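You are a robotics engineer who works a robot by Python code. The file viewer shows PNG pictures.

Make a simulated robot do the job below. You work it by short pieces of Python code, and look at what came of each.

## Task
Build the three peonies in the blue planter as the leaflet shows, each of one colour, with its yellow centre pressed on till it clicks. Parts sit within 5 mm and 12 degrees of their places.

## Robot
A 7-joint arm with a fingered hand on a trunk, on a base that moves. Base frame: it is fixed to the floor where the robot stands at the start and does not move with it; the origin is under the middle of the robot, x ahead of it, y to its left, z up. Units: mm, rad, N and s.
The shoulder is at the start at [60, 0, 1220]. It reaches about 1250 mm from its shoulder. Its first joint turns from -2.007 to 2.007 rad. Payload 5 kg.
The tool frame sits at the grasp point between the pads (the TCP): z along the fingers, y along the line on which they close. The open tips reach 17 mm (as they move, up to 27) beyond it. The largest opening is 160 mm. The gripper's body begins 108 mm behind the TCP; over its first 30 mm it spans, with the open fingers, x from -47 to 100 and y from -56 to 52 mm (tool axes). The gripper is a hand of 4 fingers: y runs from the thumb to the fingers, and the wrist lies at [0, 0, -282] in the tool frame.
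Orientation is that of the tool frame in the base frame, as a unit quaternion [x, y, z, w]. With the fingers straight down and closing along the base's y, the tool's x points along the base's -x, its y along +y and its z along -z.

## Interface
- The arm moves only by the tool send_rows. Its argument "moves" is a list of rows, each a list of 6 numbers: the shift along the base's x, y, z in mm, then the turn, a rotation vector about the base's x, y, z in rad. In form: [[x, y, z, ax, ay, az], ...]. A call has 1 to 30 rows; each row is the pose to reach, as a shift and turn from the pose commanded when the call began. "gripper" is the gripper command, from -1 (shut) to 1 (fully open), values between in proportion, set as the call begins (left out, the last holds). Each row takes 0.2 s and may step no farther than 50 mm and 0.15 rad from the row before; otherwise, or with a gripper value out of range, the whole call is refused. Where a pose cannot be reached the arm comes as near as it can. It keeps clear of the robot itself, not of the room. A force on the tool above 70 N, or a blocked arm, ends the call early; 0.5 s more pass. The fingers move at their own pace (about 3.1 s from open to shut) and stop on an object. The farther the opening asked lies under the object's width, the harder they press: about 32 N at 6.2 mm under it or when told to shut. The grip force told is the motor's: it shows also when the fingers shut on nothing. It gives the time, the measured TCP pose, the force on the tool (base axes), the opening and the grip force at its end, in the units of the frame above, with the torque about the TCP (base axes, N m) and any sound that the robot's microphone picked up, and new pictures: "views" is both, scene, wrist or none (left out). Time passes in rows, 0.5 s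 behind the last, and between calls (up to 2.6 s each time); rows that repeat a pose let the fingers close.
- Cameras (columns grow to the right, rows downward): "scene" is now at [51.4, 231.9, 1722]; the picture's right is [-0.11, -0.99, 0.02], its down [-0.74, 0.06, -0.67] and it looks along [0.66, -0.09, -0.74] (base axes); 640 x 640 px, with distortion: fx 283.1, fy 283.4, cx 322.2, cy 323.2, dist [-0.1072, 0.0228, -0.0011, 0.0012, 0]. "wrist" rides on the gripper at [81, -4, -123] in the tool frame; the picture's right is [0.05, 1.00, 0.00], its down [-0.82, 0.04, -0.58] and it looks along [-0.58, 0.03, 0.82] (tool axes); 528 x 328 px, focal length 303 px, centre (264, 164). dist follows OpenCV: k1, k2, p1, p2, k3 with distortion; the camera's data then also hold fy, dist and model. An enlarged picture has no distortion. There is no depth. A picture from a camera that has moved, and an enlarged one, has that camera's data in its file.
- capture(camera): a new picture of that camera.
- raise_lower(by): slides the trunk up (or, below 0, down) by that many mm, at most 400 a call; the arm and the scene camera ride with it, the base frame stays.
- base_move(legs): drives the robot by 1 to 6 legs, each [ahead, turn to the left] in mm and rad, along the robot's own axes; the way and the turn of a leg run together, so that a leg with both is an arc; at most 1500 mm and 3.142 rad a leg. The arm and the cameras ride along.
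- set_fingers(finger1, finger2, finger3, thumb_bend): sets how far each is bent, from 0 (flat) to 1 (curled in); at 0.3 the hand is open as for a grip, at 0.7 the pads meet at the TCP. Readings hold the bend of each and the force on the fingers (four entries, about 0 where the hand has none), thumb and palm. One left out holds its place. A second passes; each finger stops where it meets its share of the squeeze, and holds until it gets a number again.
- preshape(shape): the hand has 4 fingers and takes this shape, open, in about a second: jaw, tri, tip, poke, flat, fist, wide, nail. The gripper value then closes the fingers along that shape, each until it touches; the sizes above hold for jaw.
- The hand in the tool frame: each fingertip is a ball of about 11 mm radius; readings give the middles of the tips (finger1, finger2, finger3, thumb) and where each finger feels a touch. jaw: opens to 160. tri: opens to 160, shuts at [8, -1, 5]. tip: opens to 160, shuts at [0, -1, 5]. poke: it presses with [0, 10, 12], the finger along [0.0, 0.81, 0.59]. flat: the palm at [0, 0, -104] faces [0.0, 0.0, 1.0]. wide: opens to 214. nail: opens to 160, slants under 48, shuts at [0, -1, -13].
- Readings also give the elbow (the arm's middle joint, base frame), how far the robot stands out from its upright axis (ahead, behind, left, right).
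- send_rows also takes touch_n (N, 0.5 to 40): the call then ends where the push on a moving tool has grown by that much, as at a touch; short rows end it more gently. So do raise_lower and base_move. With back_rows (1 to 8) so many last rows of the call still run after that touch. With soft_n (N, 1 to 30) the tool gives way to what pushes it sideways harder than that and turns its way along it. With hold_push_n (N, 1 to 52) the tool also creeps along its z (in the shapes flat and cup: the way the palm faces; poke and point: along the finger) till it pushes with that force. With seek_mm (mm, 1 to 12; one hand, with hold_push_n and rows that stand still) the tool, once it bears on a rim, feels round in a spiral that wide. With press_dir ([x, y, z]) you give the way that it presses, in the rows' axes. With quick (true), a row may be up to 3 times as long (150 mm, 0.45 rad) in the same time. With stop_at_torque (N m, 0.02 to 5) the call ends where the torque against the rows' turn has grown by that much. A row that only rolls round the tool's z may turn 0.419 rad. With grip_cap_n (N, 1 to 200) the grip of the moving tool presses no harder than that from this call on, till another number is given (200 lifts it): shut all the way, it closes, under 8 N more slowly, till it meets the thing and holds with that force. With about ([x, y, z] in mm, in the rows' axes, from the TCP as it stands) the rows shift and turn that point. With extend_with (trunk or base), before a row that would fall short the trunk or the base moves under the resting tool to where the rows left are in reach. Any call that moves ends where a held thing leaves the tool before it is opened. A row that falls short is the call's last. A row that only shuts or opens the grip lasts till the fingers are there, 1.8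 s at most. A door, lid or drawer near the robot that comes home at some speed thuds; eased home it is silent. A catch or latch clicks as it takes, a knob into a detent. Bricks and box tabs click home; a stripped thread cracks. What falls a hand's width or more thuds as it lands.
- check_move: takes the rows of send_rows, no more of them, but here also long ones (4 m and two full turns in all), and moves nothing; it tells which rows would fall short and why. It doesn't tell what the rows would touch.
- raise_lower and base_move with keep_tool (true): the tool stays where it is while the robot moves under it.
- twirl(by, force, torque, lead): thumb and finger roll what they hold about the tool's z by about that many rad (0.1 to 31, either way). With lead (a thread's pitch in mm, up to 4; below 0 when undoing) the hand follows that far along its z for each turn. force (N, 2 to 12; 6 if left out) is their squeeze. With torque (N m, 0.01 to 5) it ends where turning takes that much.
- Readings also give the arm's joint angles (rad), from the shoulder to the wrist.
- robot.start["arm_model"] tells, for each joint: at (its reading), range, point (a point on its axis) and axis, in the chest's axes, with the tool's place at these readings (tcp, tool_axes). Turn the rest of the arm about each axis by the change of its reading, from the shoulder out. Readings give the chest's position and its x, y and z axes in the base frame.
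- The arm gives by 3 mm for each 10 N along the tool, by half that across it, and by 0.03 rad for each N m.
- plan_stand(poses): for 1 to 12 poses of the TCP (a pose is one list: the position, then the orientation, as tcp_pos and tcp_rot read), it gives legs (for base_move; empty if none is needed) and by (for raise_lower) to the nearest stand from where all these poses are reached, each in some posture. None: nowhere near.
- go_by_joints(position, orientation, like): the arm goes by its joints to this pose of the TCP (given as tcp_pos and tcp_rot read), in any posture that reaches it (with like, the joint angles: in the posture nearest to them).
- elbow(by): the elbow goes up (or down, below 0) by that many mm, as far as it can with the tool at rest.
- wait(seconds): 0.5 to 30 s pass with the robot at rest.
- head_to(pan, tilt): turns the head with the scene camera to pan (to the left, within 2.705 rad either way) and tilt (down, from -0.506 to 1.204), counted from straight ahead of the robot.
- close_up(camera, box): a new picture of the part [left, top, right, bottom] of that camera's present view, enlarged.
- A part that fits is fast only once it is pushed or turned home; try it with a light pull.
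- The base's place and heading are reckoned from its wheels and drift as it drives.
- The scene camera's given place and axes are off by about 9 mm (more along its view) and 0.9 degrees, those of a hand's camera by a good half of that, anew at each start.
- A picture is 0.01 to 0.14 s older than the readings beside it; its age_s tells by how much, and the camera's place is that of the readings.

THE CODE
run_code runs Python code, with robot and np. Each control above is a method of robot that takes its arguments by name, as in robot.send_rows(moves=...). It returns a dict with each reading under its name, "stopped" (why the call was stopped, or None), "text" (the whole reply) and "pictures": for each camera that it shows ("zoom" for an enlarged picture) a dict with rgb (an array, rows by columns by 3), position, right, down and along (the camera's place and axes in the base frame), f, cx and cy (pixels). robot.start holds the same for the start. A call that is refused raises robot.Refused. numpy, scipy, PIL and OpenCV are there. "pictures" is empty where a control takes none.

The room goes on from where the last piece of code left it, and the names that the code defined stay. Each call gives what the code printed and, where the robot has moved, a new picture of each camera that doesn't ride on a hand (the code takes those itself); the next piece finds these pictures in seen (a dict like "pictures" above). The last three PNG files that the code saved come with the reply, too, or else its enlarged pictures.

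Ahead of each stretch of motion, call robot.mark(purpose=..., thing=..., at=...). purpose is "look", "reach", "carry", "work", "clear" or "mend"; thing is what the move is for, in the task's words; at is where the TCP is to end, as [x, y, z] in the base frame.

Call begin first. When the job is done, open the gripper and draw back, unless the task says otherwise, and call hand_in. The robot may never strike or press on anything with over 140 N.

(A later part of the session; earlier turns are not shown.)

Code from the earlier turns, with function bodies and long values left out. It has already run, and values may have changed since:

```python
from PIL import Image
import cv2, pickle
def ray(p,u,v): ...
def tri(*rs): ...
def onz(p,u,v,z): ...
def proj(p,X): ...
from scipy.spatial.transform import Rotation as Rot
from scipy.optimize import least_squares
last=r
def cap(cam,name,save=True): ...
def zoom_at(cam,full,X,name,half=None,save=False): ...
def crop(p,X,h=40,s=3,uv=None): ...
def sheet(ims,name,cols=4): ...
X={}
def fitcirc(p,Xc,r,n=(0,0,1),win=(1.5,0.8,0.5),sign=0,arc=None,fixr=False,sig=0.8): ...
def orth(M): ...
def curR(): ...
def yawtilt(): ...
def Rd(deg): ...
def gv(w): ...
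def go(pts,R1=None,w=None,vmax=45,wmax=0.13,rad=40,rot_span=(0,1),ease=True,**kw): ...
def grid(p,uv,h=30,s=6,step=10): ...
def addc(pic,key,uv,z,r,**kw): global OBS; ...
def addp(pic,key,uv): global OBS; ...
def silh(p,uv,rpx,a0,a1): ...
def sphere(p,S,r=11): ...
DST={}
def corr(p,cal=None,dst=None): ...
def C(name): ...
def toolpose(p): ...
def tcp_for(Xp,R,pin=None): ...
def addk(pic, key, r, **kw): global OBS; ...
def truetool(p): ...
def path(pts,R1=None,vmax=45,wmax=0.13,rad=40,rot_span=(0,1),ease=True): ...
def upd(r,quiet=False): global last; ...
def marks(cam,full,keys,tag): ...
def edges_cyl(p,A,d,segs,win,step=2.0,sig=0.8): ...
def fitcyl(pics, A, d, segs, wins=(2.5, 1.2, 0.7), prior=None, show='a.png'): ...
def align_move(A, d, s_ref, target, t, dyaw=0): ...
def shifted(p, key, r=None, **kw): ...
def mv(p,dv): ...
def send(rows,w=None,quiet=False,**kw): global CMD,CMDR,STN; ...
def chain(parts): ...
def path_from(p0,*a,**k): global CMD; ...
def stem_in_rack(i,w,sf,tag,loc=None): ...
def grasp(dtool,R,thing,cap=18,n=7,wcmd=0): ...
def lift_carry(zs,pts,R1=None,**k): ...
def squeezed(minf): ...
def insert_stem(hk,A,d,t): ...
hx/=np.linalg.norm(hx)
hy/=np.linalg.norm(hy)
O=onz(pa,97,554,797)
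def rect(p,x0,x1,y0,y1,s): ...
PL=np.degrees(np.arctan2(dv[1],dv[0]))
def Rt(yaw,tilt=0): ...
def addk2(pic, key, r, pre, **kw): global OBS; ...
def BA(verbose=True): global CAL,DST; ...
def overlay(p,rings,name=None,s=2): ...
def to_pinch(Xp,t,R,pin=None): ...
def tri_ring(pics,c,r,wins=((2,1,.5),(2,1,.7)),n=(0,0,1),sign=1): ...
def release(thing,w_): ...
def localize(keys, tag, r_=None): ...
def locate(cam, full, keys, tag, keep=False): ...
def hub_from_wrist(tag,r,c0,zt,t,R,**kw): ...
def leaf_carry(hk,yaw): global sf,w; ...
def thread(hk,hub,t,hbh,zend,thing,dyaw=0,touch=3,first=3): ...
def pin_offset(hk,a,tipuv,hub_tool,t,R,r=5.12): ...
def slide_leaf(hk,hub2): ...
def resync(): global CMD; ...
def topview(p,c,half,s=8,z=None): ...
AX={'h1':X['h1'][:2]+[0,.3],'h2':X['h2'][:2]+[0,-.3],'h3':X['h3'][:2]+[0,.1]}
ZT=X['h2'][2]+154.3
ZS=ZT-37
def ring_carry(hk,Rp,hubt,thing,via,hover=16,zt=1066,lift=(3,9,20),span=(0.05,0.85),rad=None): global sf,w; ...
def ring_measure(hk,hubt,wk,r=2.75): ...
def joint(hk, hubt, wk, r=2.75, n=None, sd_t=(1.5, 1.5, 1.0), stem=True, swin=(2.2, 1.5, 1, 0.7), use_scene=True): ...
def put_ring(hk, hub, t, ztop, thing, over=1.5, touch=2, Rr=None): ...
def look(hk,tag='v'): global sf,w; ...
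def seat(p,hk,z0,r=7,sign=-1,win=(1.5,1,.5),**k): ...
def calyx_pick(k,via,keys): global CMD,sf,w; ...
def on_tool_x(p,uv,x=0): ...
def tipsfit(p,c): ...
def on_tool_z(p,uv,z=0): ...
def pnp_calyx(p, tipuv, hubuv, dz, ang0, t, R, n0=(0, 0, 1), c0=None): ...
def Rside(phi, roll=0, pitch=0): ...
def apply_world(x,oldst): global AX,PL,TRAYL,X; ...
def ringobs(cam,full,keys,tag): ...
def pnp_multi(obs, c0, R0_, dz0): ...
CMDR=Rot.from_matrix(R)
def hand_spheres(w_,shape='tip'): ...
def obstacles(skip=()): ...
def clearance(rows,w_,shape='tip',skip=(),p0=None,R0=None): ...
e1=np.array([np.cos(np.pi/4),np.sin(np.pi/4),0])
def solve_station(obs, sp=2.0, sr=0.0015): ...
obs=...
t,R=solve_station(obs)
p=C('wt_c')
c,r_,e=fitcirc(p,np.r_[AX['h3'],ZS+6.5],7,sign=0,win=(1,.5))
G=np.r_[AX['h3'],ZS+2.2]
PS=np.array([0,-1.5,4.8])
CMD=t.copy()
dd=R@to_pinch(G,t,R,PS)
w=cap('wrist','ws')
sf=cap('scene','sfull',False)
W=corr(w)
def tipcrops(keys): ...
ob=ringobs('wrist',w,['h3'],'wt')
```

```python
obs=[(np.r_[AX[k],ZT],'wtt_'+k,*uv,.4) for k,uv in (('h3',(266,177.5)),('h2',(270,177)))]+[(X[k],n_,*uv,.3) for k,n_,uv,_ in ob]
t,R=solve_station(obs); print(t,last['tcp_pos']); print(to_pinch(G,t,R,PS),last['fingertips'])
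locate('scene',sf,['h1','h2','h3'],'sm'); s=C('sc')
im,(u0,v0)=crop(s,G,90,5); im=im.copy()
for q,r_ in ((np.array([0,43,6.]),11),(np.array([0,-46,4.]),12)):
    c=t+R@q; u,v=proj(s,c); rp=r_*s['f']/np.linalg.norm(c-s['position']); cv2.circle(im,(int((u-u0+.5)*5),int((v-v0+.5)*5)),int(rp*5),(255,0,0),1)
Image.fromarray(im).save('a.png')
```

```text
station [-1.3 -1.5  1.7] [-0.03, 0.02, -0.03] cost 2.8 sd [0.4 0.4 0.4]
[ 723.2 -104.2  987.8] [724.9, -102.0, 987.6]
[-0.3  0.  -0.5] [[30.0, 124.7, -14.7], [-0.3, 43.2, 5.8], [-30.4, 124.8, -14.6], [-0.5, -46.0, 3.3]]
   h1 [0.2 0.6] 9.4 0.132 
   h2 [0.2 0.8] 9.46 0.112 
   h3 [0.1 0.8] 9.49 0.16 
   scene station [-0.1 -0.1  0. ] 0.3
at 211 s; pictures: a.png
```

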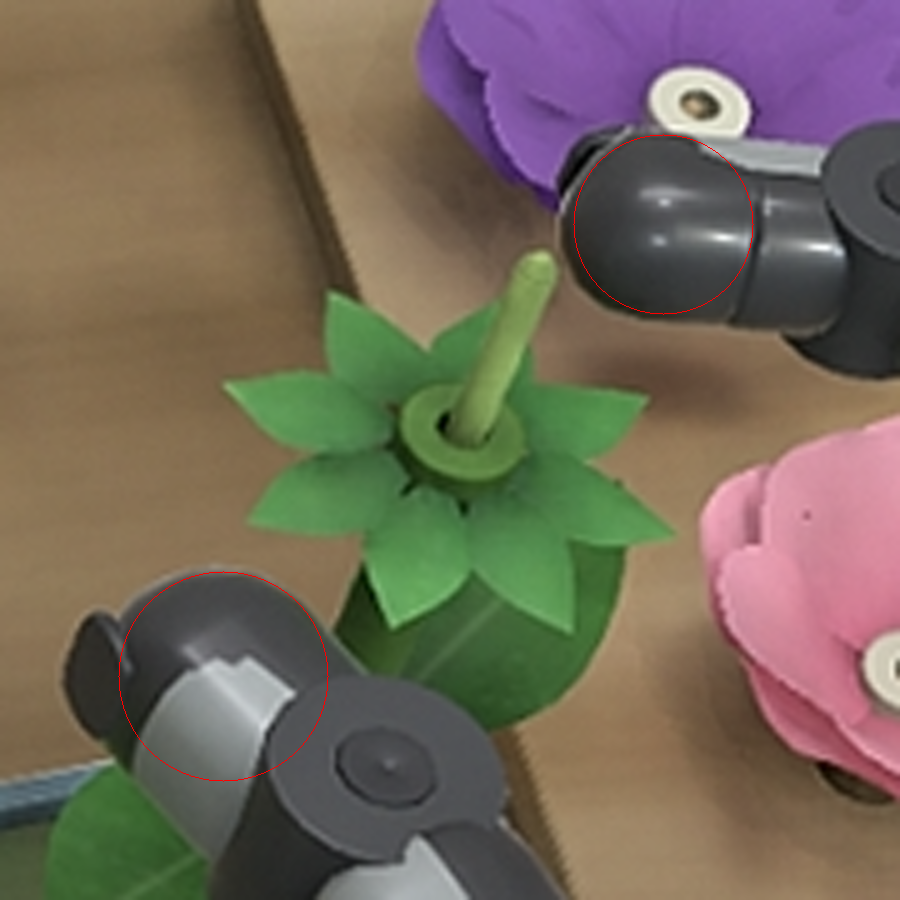

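```python
CMD=t.copy()
robot.mark(purpose='mend',thing='calyx',at=CMD.tolist())
send([[0]*6],w=0,grip_cap_n=4); squeezed(3)
print(last['fingertips'])
w=cap('wrist','wg',False); p=corr(zoom_at('wrist',corr(w),G,'wgz',half=100,save=True))
zax=CMDR.apply([0,0,1])
r1=np.array([[0,0,z,0,0,0] for z in (3,9,17,26,36,48)],float)
r2=np.array([[*(-zax*b)[:2],z,0,0,0] for b,z in ((5,18),(20,40),(42,60),(55,70))],float)
r3=np.array([[0,0,0,*(zax*a_)] for a_ in np.array([.06,.17,.30,.43,.56,.69,.82,.94,1.0])*(np.pi-1e-3)])
ROLL=chain([r1,r2,r3]); print(len(ROLL),clearance(ROLL[6:],44,skip=('h3',),p0=CMD)); print(robot.check_move(moves=ROLL.tolist())['text'])
for j in range(5,len(ROLL)): print(j,clearance(np.zeros((1,6)),44,skip=('h3',),p0=CMD+ROLL[j,:3],R0=Rot.from_rotvec(ROLL[j,3:])*CMDR))
print('final',clearance(np.zeros((1,6)),66,skip=('h3',),p0=CMD+[0,0,3],R0=Rside(45,180)),clearance(np.zeros((1,6)),66,skip=('h3',),p0=CMD+[0,0,30],R0=Rside(45,180)))
```

```text
t 212.6 p [724.7, -102.0, 987.6] yaw/tilt [176.0, 40.4, 40.6] F [-0.2, -0.4, -0.3] w 42.2 gf 4.0 ff [0.0, 3.9, 0.0, 0.0, 3.9, 0.0] stop None ['mean force: [0.03, 0.07, 0.02]', 'touch: [-, [0.5, 21.7, 6.3], -, [1.2, -23.5, 3.5]]']
   cmd [ 723.2 -104.2  987.8] read-cmd [ 1.5  2.2 -0.2]
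[[30.3, 118.2, -9.1], [0.1, 31.6, 5.7], [-29.5, 116.8, -9.0], [0.6, -34.6, 4.0]]
19 (np.float64(17.1), 0.0, [0.0, -35.0, 4.0, 12.0], 'stemh3')
every row is in reach
fingertips at the last pose, as now bent (base frame): [[596.0, -65.0, 1074.0], [668.0, -116.0, 1105.0], [596.0, -65.0, 1134.0], [713.0, -164.0, 1105.0]]
5 (np.float64(22.9), 1.0, [0.0, -35.0, 4.0, 12.0], 'stemh3')
6 (np.float64(33.7), 0.0, [0.0, -35.0, 4.0, 12.0], 'stemh3')
7 (np.float64(54.0), 0.0, [0.0, -35.0, 4.0, 12.0], 'stemh3')
8 (np.float64(78.9), 1.0, [0.0, -35.0, 4.0, 12.0], 'stemh3')
9 (np.float64(93.2), 0.0, [0.0, 32.0, 6.0, 11.0], 'stemh3')
10 (np.float64(88.3), 1.0, [0.0, 32.0, 6.0, 11.0], 'stemh3')
11 (np.float64(79.1), 0.0, [0.0, 32.0, 6.0, 11.0], 'stemh3')
12 (np.float64(57.8), 1.0, [-30.0, 105.0, 0.0, 11.0], 'stemh3')
13 (np.float64(45.2), 1.0, [-30.0, 105.0, 0.0, 11.0], 'stemh3')
14 (np.float64(46.1), 1.0, [30.0, 105.0, 0.0, 11.0], 'stemh3')
15 (np.float64(54.3), 0.0, [30.0, 105.0, 0.0, 11.0], 'stemh3')
16 (np.float64(77.4), 0.0, [0.0, 32.0, 6.0, 11.0], 'stemh3')
17 (np.float64(87.3), 0.0, [0.0, 32.0, 6.0, 11.0], 'stemh3')
18 (np.float64(92.3), 0.0, [0.0, 32.0, 6.0, 11.0], 'stemh3')
final (np.float64(26.5), 1.0, [0.0, 43.0, 6.0, 11.0], 'stemh3') (np.float64(27.0), 1.0, [30.0, 105.0, 0.0, 11.0], 'bloomh2')
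at 213 s; pictures: scene, wgz.png
```

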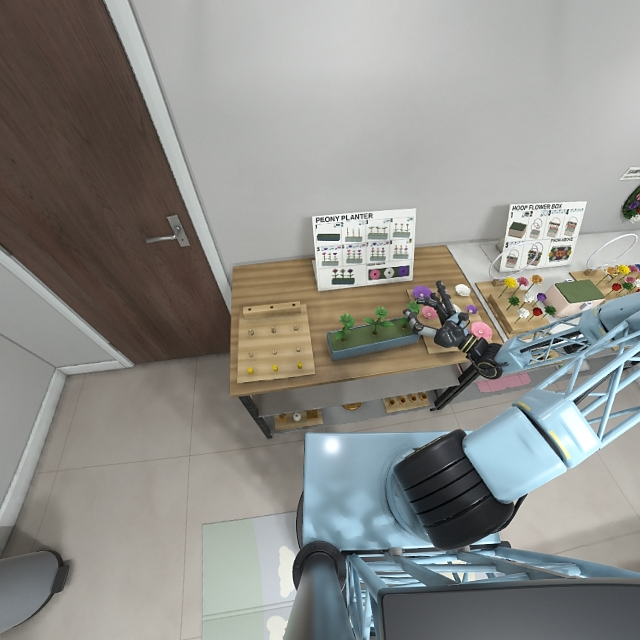

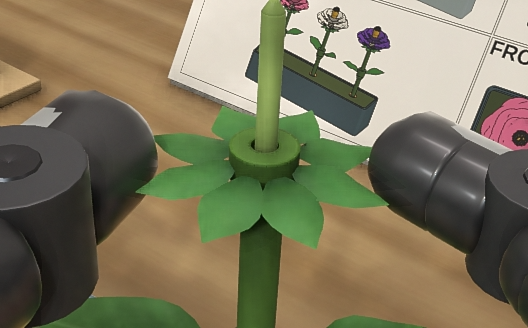

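```python
r2=np.array([[*(-zax*b)[:2],z,0,0,0] for b,z in ((5,17),(18,35),(33,50),(40,55))],float)
A1=chain([r1,r2,r3]); R180=Rot.from_rotvec(A1[-1,3:])*CMDR; PS2=np.array([0.5,-1.3,4.9])
TH=tcp_for(np.r_[AX['h3'],ZT+17],R180,PS2); p1=CMD+A1[-1,:3]
r4=path_from(p1,[TH+[0,0,22],TH],None,vmax=20,rad=22)
rows=chain([A1,r4]); print(len(rows),clearance(rows[7:],44,skip=('h3',),p0=CMD+0*rows[0,:3]))
robot.mark(purpose='mend',thing='calyx',at=TH.tolist())
send(rows)
w=cap('wrist','ws'); sf=cap('scene','sfull',False); W=corr(w); t,R=toolpose(w); print(t,last['joint angles'])
zoom_at('wrist',W,np.r_[AX['h3'],ZT+8],'wh',half=56,save=True); zoom_at('scene',corr(sf),G,'sc',save=True)
```

```text
25 (np.float64(17.1), 0.0, [0.0, -35.0, 4.0, 12.0], 'stemh3')
t 218.4 p [721.7, -101.2, 1038.2] yaw/tilt [157.6, 40.4, 40.6] F [-0.6, -0.1, -0.3] w 42.1 gf 4.3 ff [0.0, 3.9, 0.0, 0.1, 4.1, 0.0] stop None ['touch: [-, [0.6, 21.7, 6.0], -, [0.6, -24.3, 4.0]]']
   cmd [ 720.8 -102.6 1039.9] read-cmd [ 0.9  1.4 -1.7]
[ 721.9 -101.1 1038.3] [1.054, 0.929, 0.342, 2.265, 1.515, 1.309, 1.55]
at 218 s; pictures: scene, ws.png, wh.png, sc.png
```

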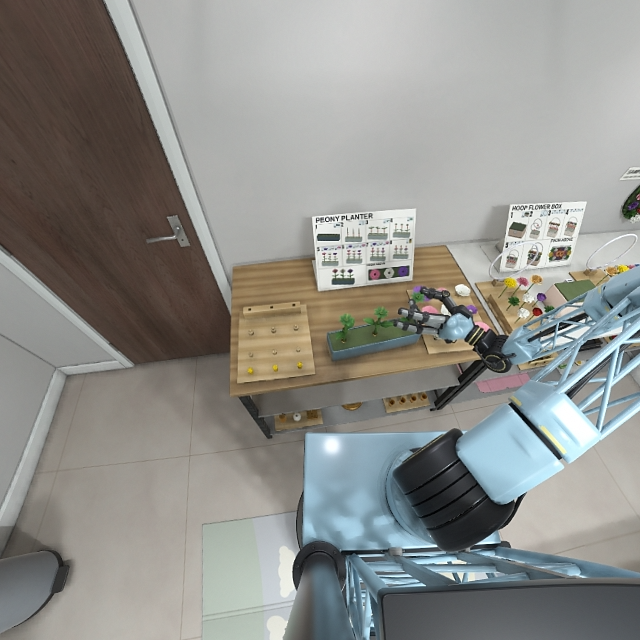

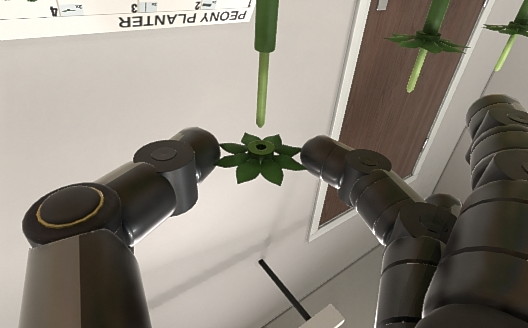

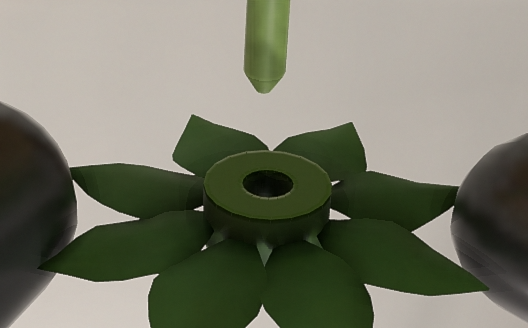

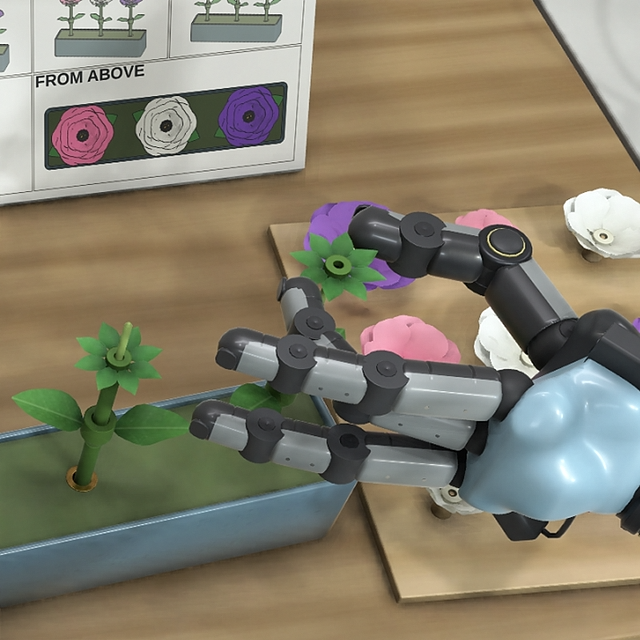

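```python
ims=tipcrops(('h3','h2','h1')); sheet(ims,'a.png',3)
ob=ringobs('scene',sf,['h1','h2','whM','pinkL','purM'],'sm')
```

```text
h3 [264.3 164.1]
h2 [263.8 164.2]
h1 [344.2 164.2]
   scene h1 [0.1 0.5] 9.46 0.091 
   scene h2 [0.  0.7] 9.49 0.121 
   scene whM [-0.1  0.3] 2.82 0.144 
   scene pinkL [-1.4  0.9] 4.38 0.291 DROPPED
   scene purM [0.4 5.4] 1.77 0.098 DROPPED
at 218 s; pictures: a.png
```

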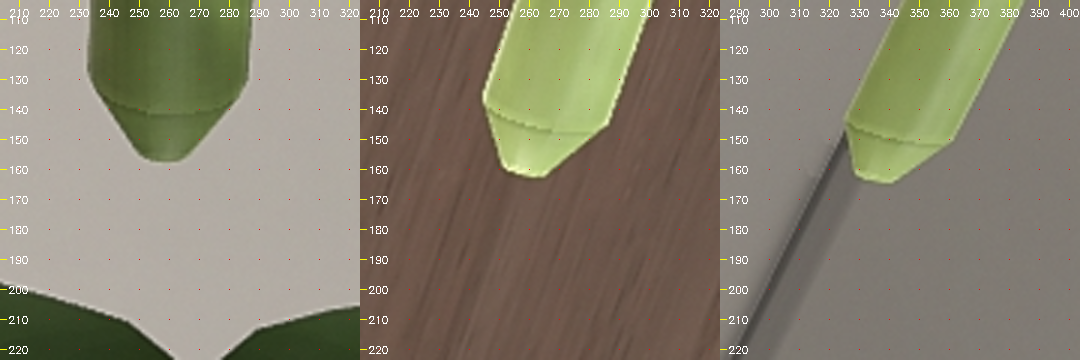

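```python
obs=[(np.r_[AX[k],ZT],'wtt_'+k,*uv,.3) for k,uv in (('h3',(258,154)),('h2',(258.5,160)),('h1',(335.5,162.5)))]
t,R=solve_station(obs,sp=1.2); locate('scene',sf,['h1','h2','whM'],'sm')
a=C('wh'); s=C('sc')
ca,r_,e=fitcirc(a,onz(a,268,184,ZT+12),2.75,sign=0,win=(1,.5)); print(ca,r_,e)
c7,r7,e=fitcirc(a,ca,7,sign=0,win=(.8,.5)); print(c7,r7,e)
cs,r_,e=fitcirc(s,onz(s,338,265,ZT+18),2.75,sign=1,win=(1.5,1,.7)); print(cs,r_,e)
o1,d1=ray(a,*proj(a,ca)); o2,d2=ray(s,*proj(s,cs))
hb,e=tri((o1,d1),(o2-[0,0,6.5],d2)); print('hub bottom',hb,e,'off',hb[:2]-AX['h3'],hb[2]-ZT,'in tool',R.T@(hb-t))
```

```text
station [-0.9 -0.3  0.3] [-0.04, -0.02, 0.01] cost 1.1 sd [0.5 0.5 0.4]
   h1 [0.  0.5] 9.42 0.084 
   h2 [0.  0.7] 9.46 0.12 
   whM [-0.1  0.3] 2.81 0.145 
   scene station [ 0.1 -0.2 -0.1] 0.8
[ 725.5  -98.4 1034.4] 2.7853811218803908 0.02720943599480119
[ 725.4  -98.4 1034.4] 7.099261761688101 0.06490316838782029
[ 723.   -99.6 1040.4] 2.716763652255513 0.06771430033980175
hub bottom [ 723.8 -100.1 1032.9] [np.float64(0.02655919437476009), np.float64(0.026559194374930355)] off [-1.4  0. ] 10.505966045807781 in tool [ 5.6 -1.1  2.9]
at 218 s; pictures: 563_zoom.png, 564_zoom.png, 565_zoom.png
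```

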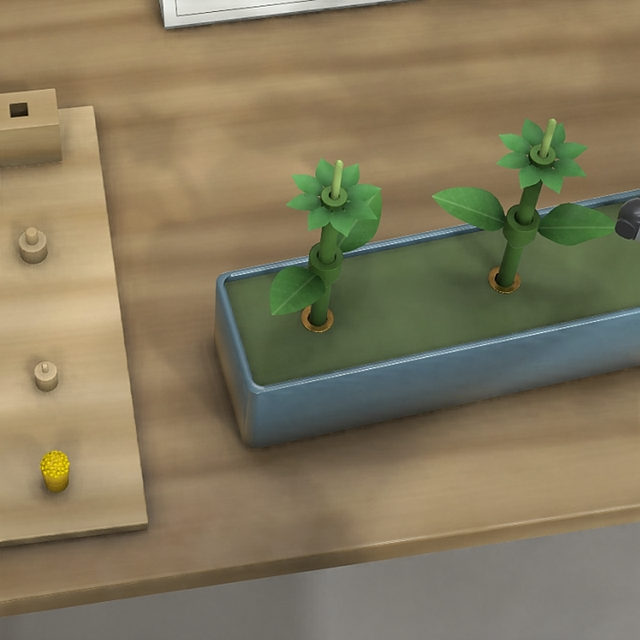

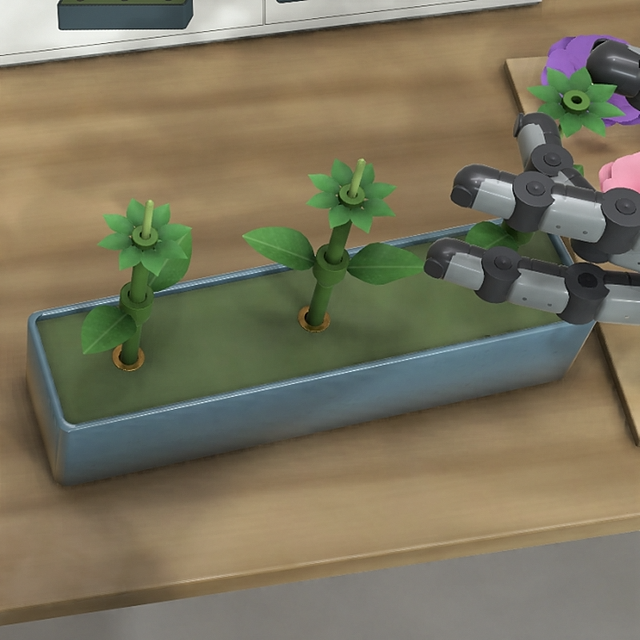

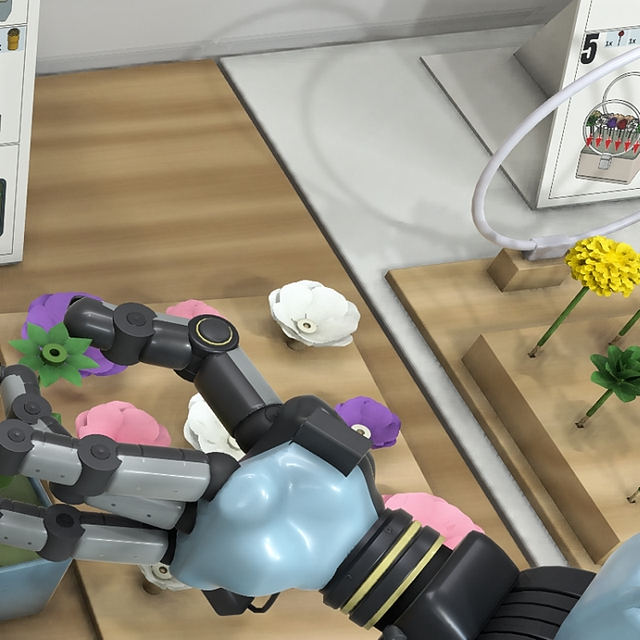

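```python
off=AX['h3']-hb[:2]; dz=ZS+4-hb[2]
robot.mark(purpose='mend',thing='calyx',at=(CMD+[*off,dz]).tolist())
send([[*off,z,0,0,0] for z in (-1.5,-4.5,-8,-11.5,-15,-19,-24,-29,-34,-39,dz)],touch_n=1.5)
look('h3')
```

```text
t 221.1 p [721.6, -101.2, 996.4] yaw/tilt [157.5, 40.5, 40.5] F [0.3, -0.1, 0.4] w 42.1 gf 4.2 ff [0.0, 4.0, 0.0, 0.0, 4.2, 0.0] stop None ['touch: [-, [1.8, 21.7, 5.7], -, [1.2, -24.2, 3.1]]']
   cmd [ 722.2 -102.7  996.4] read-cmd [-0.6  1.5  0. ]
   cam tool [ 720.7 -102.6  993.5]
at 221 s; pictures: scene, b.png
```

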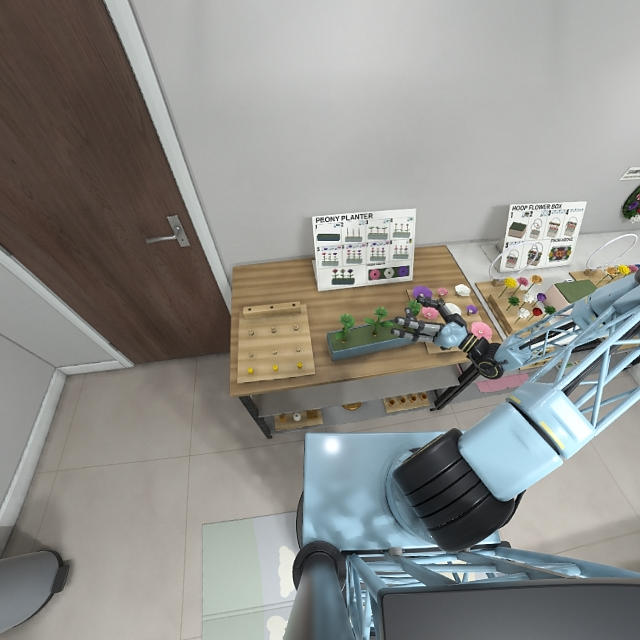

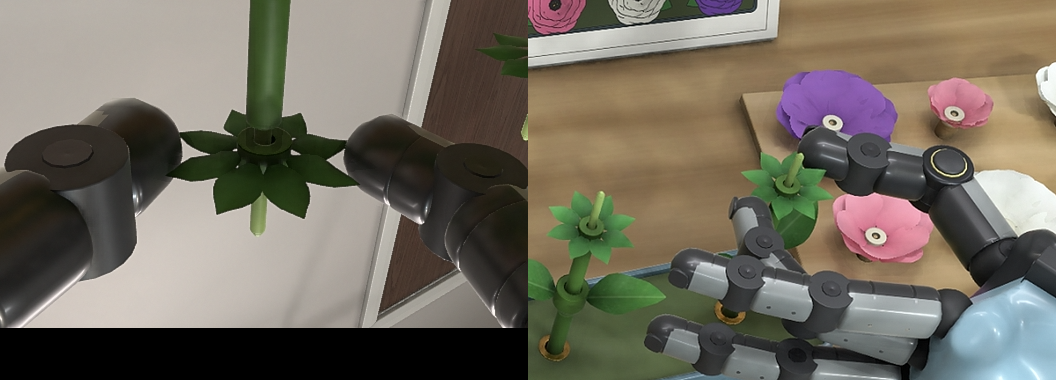

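```python
release('calyx',66)
def mask_of(p,k,c):
    g=p['rgb'].astype(int); r_,g_,b_=g[...,0],g[...,1],g[...,2]
    if k.startswith('pink'): m=(r_-g_>45)&(b_>g_-12)
    elif k.startswith('pur'): m=(b_-g_>25)
    else: m=(r_-b_<32)&(g.sum(-1)>330)&(np.abs(r_-g_)<18)
    m=cv2.morphologyEx(m.astype(np.uint8),cv2.MORPH_CLOSE,np.ones((3,3),np.uint8))
    cn=cv2.findContours(m,cv2.RETR_EXTERNAL,cv2.CHAIN_APPROX_NONE)[0]; u,v=proj(p,c)
    cn=[q for q in cn if cv2.pointPolygonTest(q,(float(u),float(v)),False)>=0] or cn
    return max(cn,key=cv2.contourArea)[:,0]
RIM={}
ims=[]
for k in ['pinkL','whL','purL','pinkM','whM','purM','pinkS','whS','purS']:
    p=C('w1b_'+k); cnt=mask_of(p,k,X[k]); res=[]
    Dd=np.array([ray(p,*q)[1] for q in cnt[::2]]); o=p['position']
    def f(x):
        Q=o+Dd*((X[k][2]+x[0]-o[2])/Dd[:,2])[:,None]; return np.linalg.norm(Q[:,:2]-X[k][:2],axis=1)-x[1]
    s_=least_squares(f,[10,30],loss='soft_l1'); rr=f(s_.x)+s_.x[1]
    Q=o+Dd*((X[k][2]+s_.x[0]-o[2])/Dd[:,2])[:,None]; an=np.arctan2(Q[:,1]-X[k][1],Q[:,0]-X[k][0])
    hs={n_:np.mean((rr-rr.mean())*np.exp(1j*n_*an))*2 for n_ in range(4,9)}; nb_=max(hs,key=lambda n_:abs(hs[n_]))
    print(k,X[k],'h %.1f mean r %.1f max %.1f min %.1f'%(s_.x[0],s_.x[1],np.percentile(rr,95),np.percentile(rr,5)),'lobes',nb_,'amp %.1f'%abs(hs[nb_]),'at %.1f'%(np.degrees(np.angle(hs[nb_]))/nb_))
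    RIM[k]=s_.x
    ims.append(topview(p,X[k]+[0,0,s_.x[0]],50,3.5))
sheet(ims,'a.png',3)
dv=X['purL']-X['whM']; print(np.degrees(np.arctan2(dv[1],dv[0]))-90,PL)
```

```text
t 222.8 p [721.6, -101.2, 996.6] yaw/tilt [139.1, 40.5, 40.5] F [0.0, -0.1, 0.3] w 64.9 gf 0.0 ff [0.1, 0.0, 0.0, 0.0, 0.0, 0.0] stop None ['mean force: [0.01, -0.1, 0.03]']
   cmd [ 722.2 -102.7  996.4] read-cmd [-0.6  1.5  0.2]
pinkL [ 730.1 -408.6  829.3] h 10.8 mean r 40.3 max 42.6 min 37.3 lobes 6 amp 1.8 at -24.5
whL [ 821.4 -310.5  829.2] h 9.4 mean r 40.9 max 42.4 min 38.4 lobes 6 amp 1.7 at -24.2
purL [ 911.5 -213.1  829.2] h 9.4 mean r 41.1 max 42.6 min 38.1 lobes 6 amp 1.6 at -24.3
pinkM [ 812.5 -222.1  829.2] h 13.5 mean r 31.8 max 33.5 min 29.8 lobes 5 amp 1.6 at -11.2
whM [ 929.  -389.6  829.2] h 13.2 mean r 31.8 max 33.4 min 29.7 lobes 5 amp 1.3 at -11.5
purM [ 721.6 -320.1  829.2] h 13.9 mean r 31.7 max 33.4 min 30.0 lobes 5 amp 1.7 at -11.8
pinkS [ 920.5 -301.1  829.2] h 11.0 mean r 22.3 max 23.6 min 20.6 lobes 5 amp 0.7 at -10.2
whS [ 713.2 -231.6  829.2] h 10.9 mean r 22.0 max 23.2 min 20.6 lobes 5 amp 1.1 at -11.5
purS [ 829.5 -399.1  829.2] h 11.1 mean r 22.1 max 23.3 min 20.6 lobes 5 amp 0.9 at -11.3
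5.649587694509066 -76.27119376357994
at 223 s; pictures: scene, a.png
```

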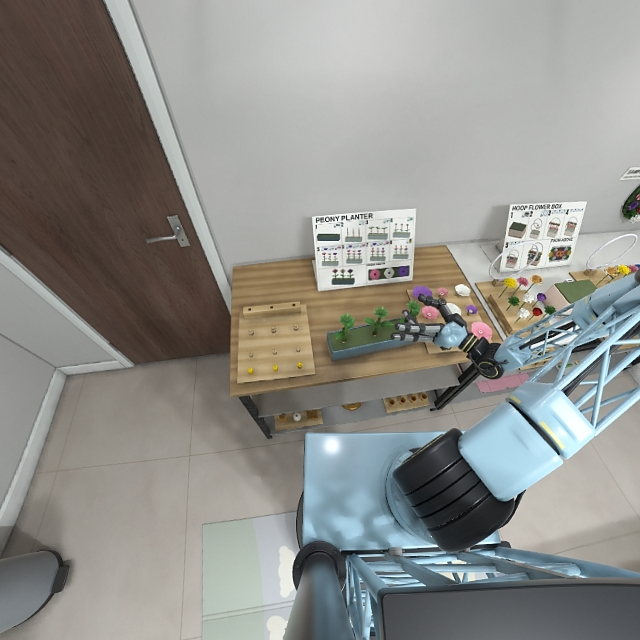

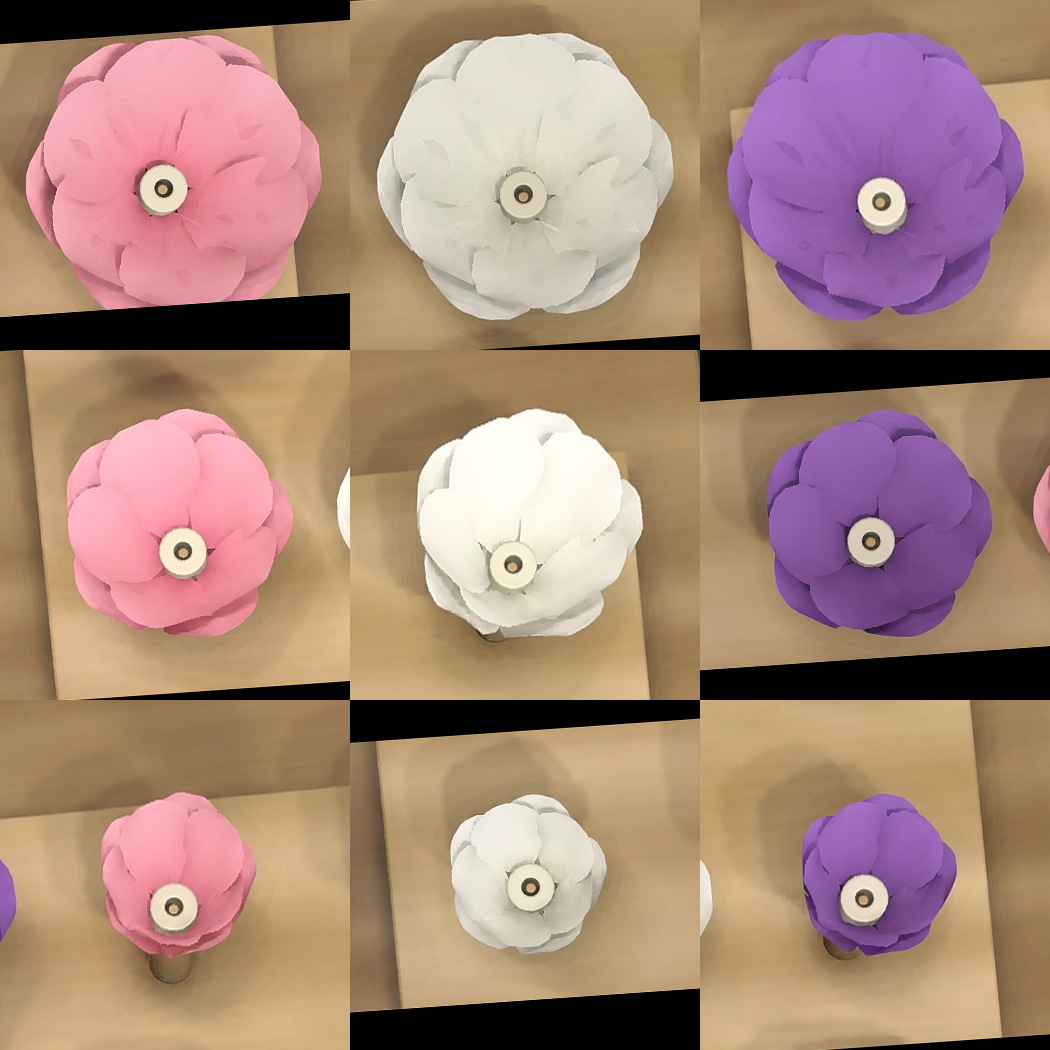

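```python
RAD={'L':42.5,'M':33.4,'S':23.4}; HRIM={'L':9.0,'M':12.5,'S':10.0}; HTOP={'L':13,'M':16,'S':14}; OPEN={'L':94,'M':77,'S':57}
ONTRAY=['purL','pinkL','whL','purM','whM','pinkM','purS','pinkS','whS']
DEST={'pink':'h1','wh':'h2','pur':'h3'}
_obst0=obstacles
def obstacles(skip=()):
    O_,N_=_obst0(skip); O_=list(O_)
    for k in ONTRAY:
        if k in skip: continue
        for th in np.arange(0,6.28,.2):
            for rr,hh in ((RAD[k[-1]]-2,HRIM[k[-1]]),(RAD[k[-1]]-6,HTOP[k[-1]]-2)): O_.append([X[k][0]+rr*np.cos(th),X[k][1]+rr*np.sin(th),X[k][2]+hh,2]);N_.append(k)
    for s_ in np.arange(0,425,15):
        for h_ in np.arange(0,300,15): O_.append([*(O+[-4,11,0]+s_*hx+h_*hy),3]);N_.append('leaflet')
    return np.array(O_),N_
keep=list(ONTRAY); BEST={}
for k in keep:
    O_,N_=obstacles((k,)); S_=hand_spheres(OPEN[k[-1]],'jaw'); out=[]
    for y in range(-200,31,5):
        Rg=Rt(y,1.0); Pw=tcp_for(X[k]+[0,0,HRIM[k[-1]]],Rg,np.array([0,-1.2,5.]))+Rg.apply(S_[:,:3])
        D=np.linalg.norm(Pw[:,None]-O_[None,:,:3],axis=2)-S_[:,3:4]-O_[None,:,3]; out.append((y,round(D.min())))
    print(k,' '.join('%d:%d'%o for o in out if o[1]>=min(8,max(q[1] for q in out)-1)))
    ONTRAY.remove(k)
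ONTRAY=keep
print(clearance(np.zeros((1,6)),160,'jaw'))
```

```text
purL -120:8 -115:11 -55:11 -50:15 -45:16 -40:16 -35:17 -30:18 -25:13 -20:9
pinkL -140:8 -135:13 -130:9 -90:8 -80:8 -75:8
whL -125:4
purM -200:13 -195:10 -190:8 -155:10 -150:13 -145:16 -140:20 -135:24 -130:28 -125:33 -120:37 -115:41 -110:39 -105:38 -100:37 -95:37 -90:34 -85:31 -80:29 -75:28 -70:27 -65:23 -60:18 -55:13 -50:9
whM -200:13 -195:10 -155:10 -150:13 -145:16 -140:20 -135:24 -130:28 -125:33 -120:30 -115:26 -110:23 -105:20 -100:17 -95:16 -90:15 -85:14 -80:15 -75:15 -70:17 -65:19 -60:18 -55:14 -50:9
pinkM -200:26 -195:31 -190:34 -185:30 -180:25 -175:21 -170:17 -165:14 -160:12 -155:11 -150:11 -145:12 -140:13 -135:15 -130:18 -125:22 -120:26 -115:26 -110:23 -105:20 -100:17 -95:16 -90:15 -85:14 -80:14 -75:15 -70:17 -65:15 -60:14 -55:14 -50:16 -45:19 -40:24 -35:29 -30:27 -25:22 -20:17 -15:13 -10:9 10:9 15:13 20:14 25:13 30:13
purS -200:54 -195:57 -190:60 -185:63 -180:66 -175:70 -170:74 -165:78 -160:82 -155:86 -150:91 -145:87 -140:83 -135:79 -130:74 -125:70 -120:67 -115:63 -110:59 -105:56 -100:52 -95:49 -90:47 -85:45 -80:44 -75:43 -70:44 -65:45 -60:46 -55:48 -50:51 -45:51 -40:51 -35:51 -30:48 -25:46 -20:45 -15:44 -10:44 -5:44 0:45 5:47 10:50 15:53 20:56 25:60 30:63
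pinkS -200:93 -195:95 -190:97 -185:100 -180:103 -175:106 -170:105 -165:102 -160:99 -155:98 -150:98 -145:98 -140:100 -135:102 -130:101 -125:98 -120:94 -115:91 -110:88 -105:86 -100:84 -95:82 -90:81 -85:80 -80:80 -75:81 -70:82 -65:83 -60:85 -55:88 -50:88 -45:88 -40:87 -35:84 -30:82 -25:81 -20:80 -15:80 -10:80 -5:80 0:81 5:82 10:84 15:86 20:88 25:91 30:94
whS -200:15 -195:13 -190:10 -155:10 -150:13 -145:17 -140:20 -135:22 -130:17 -125:14 -120:11 -115:10 -110:11 -105:9 -100:8 -95:8 -90:10 -85:13 -80:17 -75:22 -70:20 -65:16 -60:13 -55:10 -50:9 -45:9 0:8 15:8
(np.float64(20.6), 1.0, [30.0, 90.0, 6.0, 11.0], 'leafh2')
at 223 s; pictures: none, as the robot has not moved
```

```python
YAW={'purL':(-50,-42),'pinkL':(-135,-67),'whL':(-125,-57),'purM':(-65,-57),'whM':(-65,-57),'pinkM':(-65,-57),'purS':(-65,-57),'pinkS':(-65,-57),'whS':(-68,-60)}
PJ=np.array([0,-1.2,5.]); TILT=1.0
def rim_pt(k): return X[k]+[0,0,HRIM[k[-1]]]
k='purL'; Rg=Rt(YAW[k][0],TILT); T=tcp_for(rim_pt(k),Rg,PJ); resync()
pos=path([CMD-55*e1+[0,0,25],CMD-60*e1+[0,0,110]+[10,-20,0],[800,-215,1090],T+[0,0,130],T+[0,0,30]],None,vmax=28,rad=[30,50,80,60])
n=len(pos); u=np.r_[0,np.cumsum(np.linalg.norm(np.diff(np.r_[np.zeros((1,3)),pos[:,:3]],axis=0),axis=1))][1:]; u/=u[-1]
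f=np.clip((u-.17)/(.85-.17),0,1); f=.5*f+.5*(3*f*f-2*f**3); e2=np.array([-e1[1],e1[0],0]); rho=np.radians(360+YAW[k][0]-45)
Rs=[Rot.from_rotvec(e2*np.pi/2*g)*CMDR*Rot.from_euler('z',-rho*g) for g in f]; fix=(Rg*Rs[-1].inv()).as_rotvec(); print(np.degrees(fix))
Rs=[Rot.from_rotvec(fix*g)*r_ for g,r_ in zip(f,Rs)]
rows=np.c_[pos[:,:3],[(r_*CMDR.inv()).as_rotvec() for r_ in Rs]]
print(n,max((Rs[i+1]*Rs[i].inv()).magnitude() for i in range(n-1)))
print([ (j,)+clearance(np.zeros((1,6)),160 if j<6 else 94,'jaw',p0=CMD+rows[j,:3],R0=Rs[j])[::3] for j in range(0,n,2)])
print(robot.check_move(moves=rows.tolist())['text'])
```

```text
[ 0.6 -0.8 -0.1]
21 0.49806257437229706
[(0, np.float64(24.5), 'leafh2'), (2, np.float64(57.7), 'leafh2'), (4, np.float64(68.8), 'bloomh3'), (6, np.float64(57.1), 'bloomh3'), (8, np.float64(71.8), 'bloomh3'), (10, np.float64(104.4), 'stemh3'), (12, np.float64(80.3), 'bloomh3'), (14, np.float64(107.2), 'leafh3'), (16, np.float64(85.2), 'pinkM'), (18, np.float64(37.6), 'purL'), (20, np.float64(21.2), 'purL')]
would fall short: row 13, 14 (row 13: joint 5, 7 at its end (1 is at the shoulder); short by 3.0 mm and 0.559 rad; another posture of the arm reaches the last pose; with extend_with the robot looks for a place from which the rows are in reach)
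fingertips at the last pose, as now bent (base frame): [[987.0, -111.0, 886.0], [947.0, -184.0, 866.0], [1028.0, -155.0, 888.0], [880.0, -241.0, 867.0]]
at 223 s; pictures: scene
```

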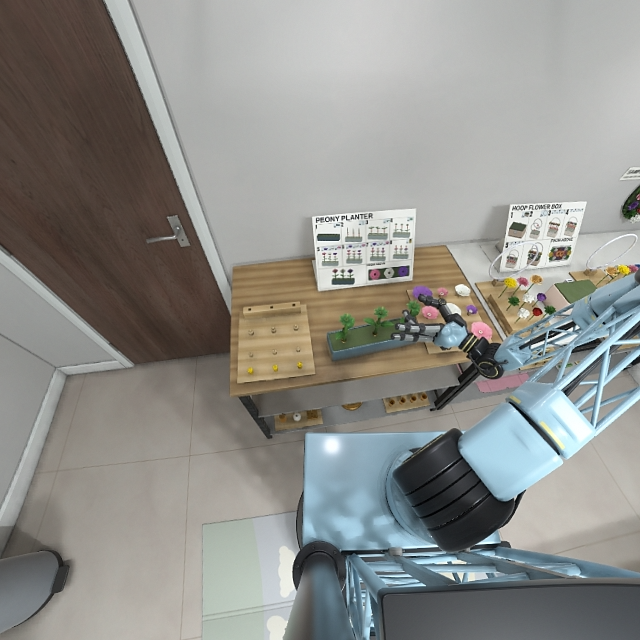

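```python
pos=path([CMD-55*e1+[0,0,20],CMD-60*e1+[0,0,105]+[5,-10,0],[790,-200,1095],T+[0,0,140],T+[0,0,30]],None,vmax=20.5,rad=[30,50,80,60])
n=len(pos); j=np.arange(1,n+1)
sm=lambda x:(lambda f:.6*f+.4*(3*f*f-2*f**3))(np.clip(x,0,1))
g1=sm((j-4.5)/11); g2=sm((j-13)/(n-13-4))
R0s=CMDR*Rot.from_euler('z',-np.pi); rv=(Rg*R0s.inv()).as_rotvec()
Rs=[Rot.from_rotvec(rv*b)*CMDR*Rot.from_euler('z',-np.pi*a_) for a_,b in zip(g1,g2)]
rows=np.c_[pos[:,:3],[(r_*CMDR.inv()).as_rotvec() for r_ in Rs]]
print(n,max((Rs[i+1]*Rs[i].inv()).magnitude() for i in range(n-1)))
print([ (j,)+clearance(np.zeros((1,6)),160 if j<6 else 94,'jaw',p0=CMD+rows[j,:3],R0=Rs[j])[::3] for j in range(0,n,2)])
print(robot.check_move(moves=rows.tolist())['text'])
```

```text
28 0.3625332927941186
[(0, np.float64(23.3), 'leafh2'), (2, np.float64(46.0), 'leafh2'), (4, np.float64(64.2), 'bloomh3'), (6, np.float64(34.1), 'bloomh3'), (8, np.float64(44.8), 'stemh3'), (10, np.float64(53.6), 'bloomh3'), (12, np.float64(102.7), 'stemh3'), (14, np.float64(74.5), 'stemh3'), (16, np.float64(78.5), 'bloomh3'), (18, np.float64(95.4), 'leafh3'), (20, np.float64(106.6), 'pinkM'), (22, np.float64(81.1), 'pinkM'), (24, np.float64(48.2), 'purL'), (26, np.float64(24.1), 'purL')]
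would fall short: row 15, 16, 17, 18, 19, 20, 21, 22, 23, 24, 25, 26, 27, 28 (row 15: joint 7 at its end (1 is at the shoulder); short by 7.0 mm and 1.955 rad; another posture of the arm reaches the last pose; with extend_with the robot looks for a place from which the rows are in reach)
fingertips at the last pose, as now bent (base frame): [[987.0, -111.0, 886.0], [947.0, -184.0, 866.0], [1028.0, -155.0, 888.0], [880.0, -241.0, 867.0]]
at 223 s; pictures: scene
```

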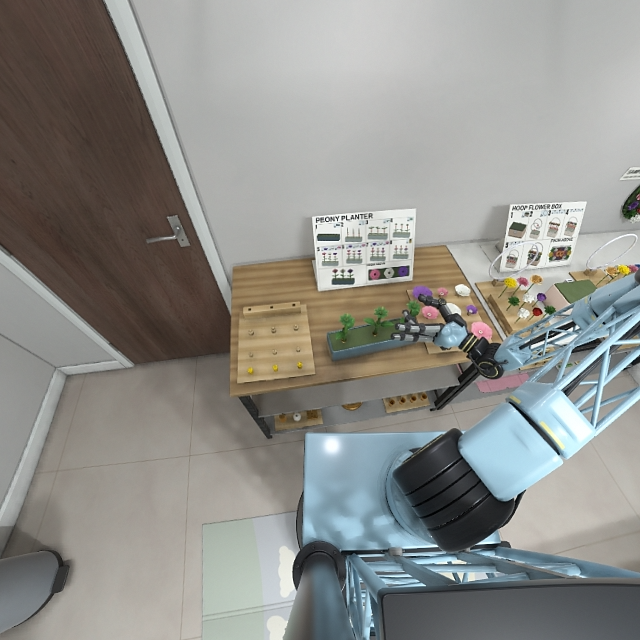

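```python
def unwrap(rows):
    rows=np.array(rows,float); prev=np.zeros(3)
    for r_ in rows:
        v=r_[3:].copy(); m=np.linalg.norm(v)
        if m>1e-6:
            alt=v*(1-2*np.pi/m)
            if np.linalg.norm(alt-prev)<np.linalg.norm(v-prev): r_[3:]=alt
        prev=r_[3:].copy()
    return rows
rows=unwrap(rows); print(np.linalg.norm(np.diff(rows[:,3:],axis=0),axis=1).round(2).tolist())
print(robot.check_move(moves=rows.tolist())['text'])
```

```text
[0.0, 0.0, 0.0, 0.09, 0.23, 0.27, 0.31, 0.33, 0.34, 0.34, 0.33, 0.31, 0.38, 0.38, 0.33, 0.32, 0.36, 0.38, 0.4, 0.4, 0.38, 0.35, 0.29, 0.0, 0.0, 0.0, 0.0]
every row is in reach
fingertips at the last pose, as now bent (base frame): [[987.0, -111.0, 886.0], [947.0, -184.0, 866.0], [1028.0, -155.0, 888.0], [880.0, -241.0, 867.0]]
at 223 s; pictures: scene
```

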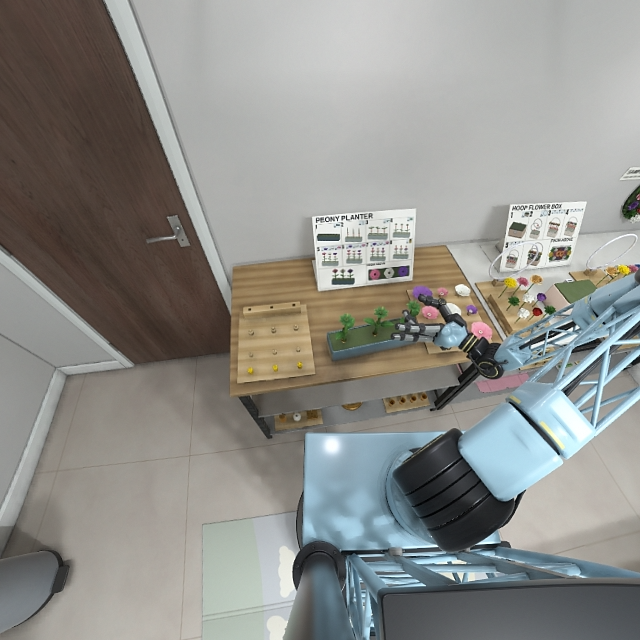

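```python
rows[-4:,2]+=np.array([2,5,9,10])
robot.mark(purpose='reach',thing='large purple petals',at=(CMD+rows[-1,:3]).tolist())
upd(robot.preshape(shape='jaw'))
send(rows,w=OPEN['L'],quick=True,grip_cap_n=5)
print(last['joint angles'],last['fingertips'])
w=cap('wrist','wp'); t,R=locate('wrist',w,['purL','pinkS'],'wp'); print(to_pinch(rim_pt(k),t,R,PJ))
```

```text
t 223.7 p [721.6, -101.2, 996.6] yaw/tilt [139.1, 40.5, 40.5] F [-0.1, -0.8, -0.4] w 159.6 gf 0.1 ff [0.1, 0.0, 0.0, 0.0, 0.0, 0.1] stop None []
t 229.8 p [914.1, -210.0, 882.6] yaw/tilt [-49.8, 0.7, 0.7] F [-0.1, -0.7, -0.9] w 94.4 gf 0.1 ff [0.0, 0.1, 0.0, 0.1, 0.0, 0.1] stop None []
   cmd [ 912.4 -212.3  883.2] read-cmd [ 1.7  2.3 -0.6]
[0.257, 0.911, -0.051, 1.518, 0.091, 0.695, -1.058] [[30.0, 57.9, 5.6], [-0.4, 56.0, 6.6], [-30.0, 57.7, 6.0], [-0.2, -60.1, 3.8]]
   purL [-1.   0.2] 2.74 0.011 
   pinkS [-1.1  0.7] 2.73 0.014 
   wrist station [ 0.7 -0.   0.6] 0.6
   tool [ 913.7 -211.2  880. ] -cmd [ 1.3  1.2 -3.3]
[-0.1 -2.3 36.7]
at 230 s; pictures: scene, wp.png
```

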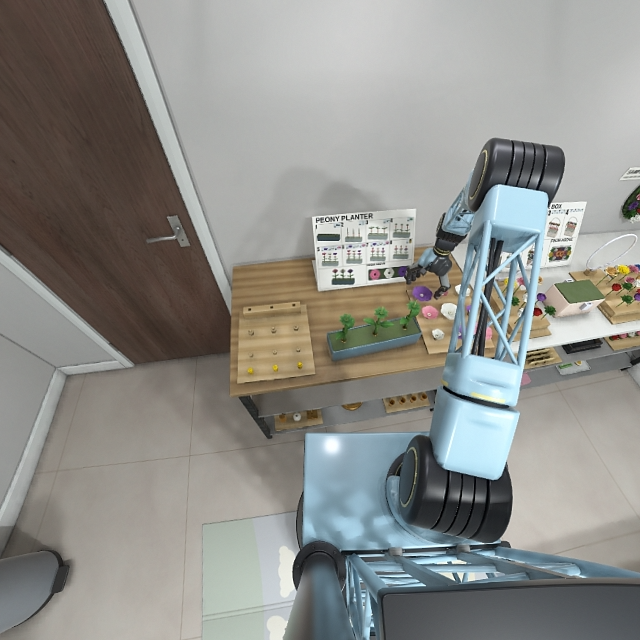

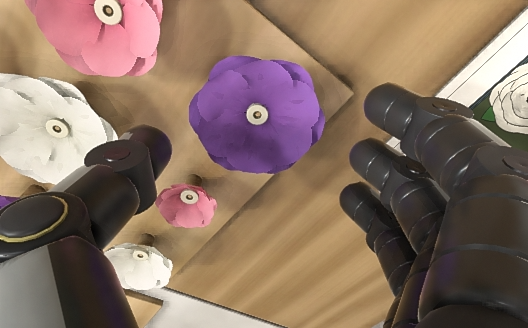

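```python
def zblend(t):
    t=t.copy(); t[2]=.6*t[2]+.4*last['tcp_pos'][2]; return t
CMD=t.copy(); dd=R@to_pinch(rim_pt(k),zblend(t),R,PJ)
robot.mark(purpose='reach',thing='large purple petals',at=(CMD+dd).tolist())
go([CMD+dd],None,vmax=14)
w=cap('wrist','wp'); t,R=locate('wrist',w,['purL','pinkS'],'wp'); print(to_pinch(rim_pt(k),t,R,PJ))
```

```text
t 231.2 p [913.1, -212.2, 844.7] yaw/tilt [-49.8, 0.7, 0.7] F [-0.4, 0.0, -0.1] w 94.4 gf 0.1 ff [0.0, 0.1, 0.0, 0.0, 0.0, 0.0] stop None []
   cmd [ 912.4 -212.3  842.2] read-cmd [0.7 0.1 2.5]
   purL [0.9 0.1] 2.75 0.012 
   pinkS [0.7 0.2] 2.75 0.012 
   wrist station [-0.7 -0.2 -0. ] 0.4
   tool [ 912.8 -213.1  843.8] -cmd [ 0.4 -0.7  1.6]
[0.8 0.1 0.6]
at 231 s; pictures: scene, wp.png
```

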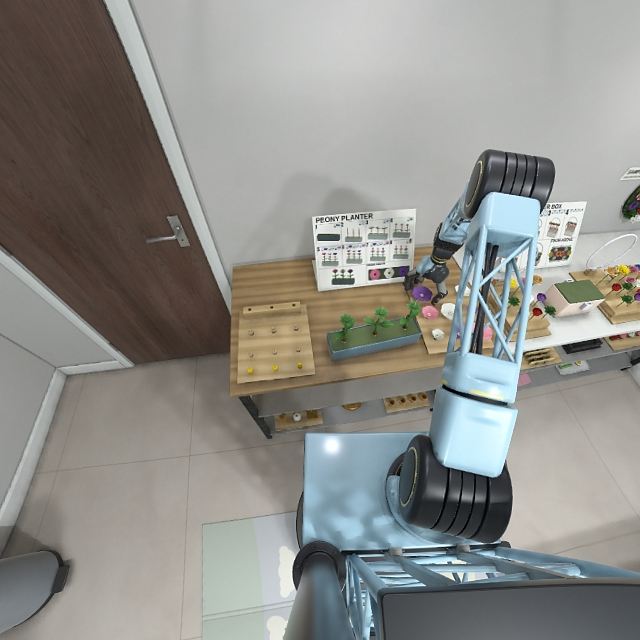

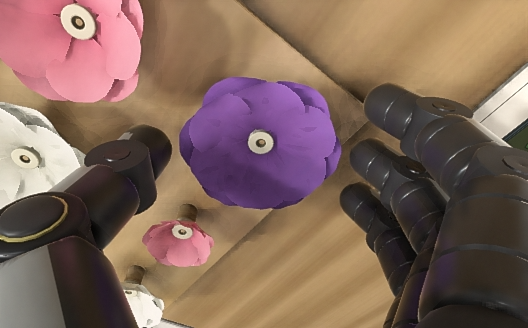

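```python
CMD=t.copy()
send([[0]*6],w=0,grip_cap_n=5); squeezed(3.5)
print(last['fingertips'])
w=cap('wrist','wg'); t,R=truetool(w); p=corr(zoom_at('wrist',corr(w),X[k],'wgz',save=False)); c,r_,e=fitcirc(p,X[k],2.75,sign=1,win=(2,1,.5)); print(c,r_,R.T@(c-t))
```

```text
t 232.7 p [912.8, -211.9, 844.6] yaw/tilt [-49.8, 0.7, 0.7] F [0.6, -0.1, 0.4] w 73.8 gf 0.2 ff [0.0, 0.2, 0.9, 0.0, 0.4, 0.0] stop None ['mean force: [0.03, 0.16, -0.08]', 'touch: [-, -, [-22.9, 33.4, 5.7], [-3.1, -41.9, 5.6]]']
   cmd [ 912.8 -213.1  843.8] read-cmd [-0.   1.2  0.8]
t 233.2 p [912.7, -212.0, 844.6] yaw/tilt [-49.8, 0.7, 0.7] F [0.1, 0.1, -0.3] w 71.4 gf 5.3 ff [0.6, 0.9, 1.3, 0.1, 2.3, 0.0] stop None ['mean force: [1.0, 0.74, 0.08]', 'touch: [[25.2, 29.5, 5.8], [2.0, 38.9, 6.3], [-23.7, 34.2, 5.0], [-1.7, -41.8, 5.6]]']
[[30.7, 38.6, 7.3], [0.3, 48.3, 6.2], [-30.7, 39.5, 5.5], [0.2, -53.1, 4.0]]
[ 912.3 -213.2  829.2] 2.765806465766623 [ 0.1 -1.3 14.6]
at 233 s; pictures: scene, wg.png
```

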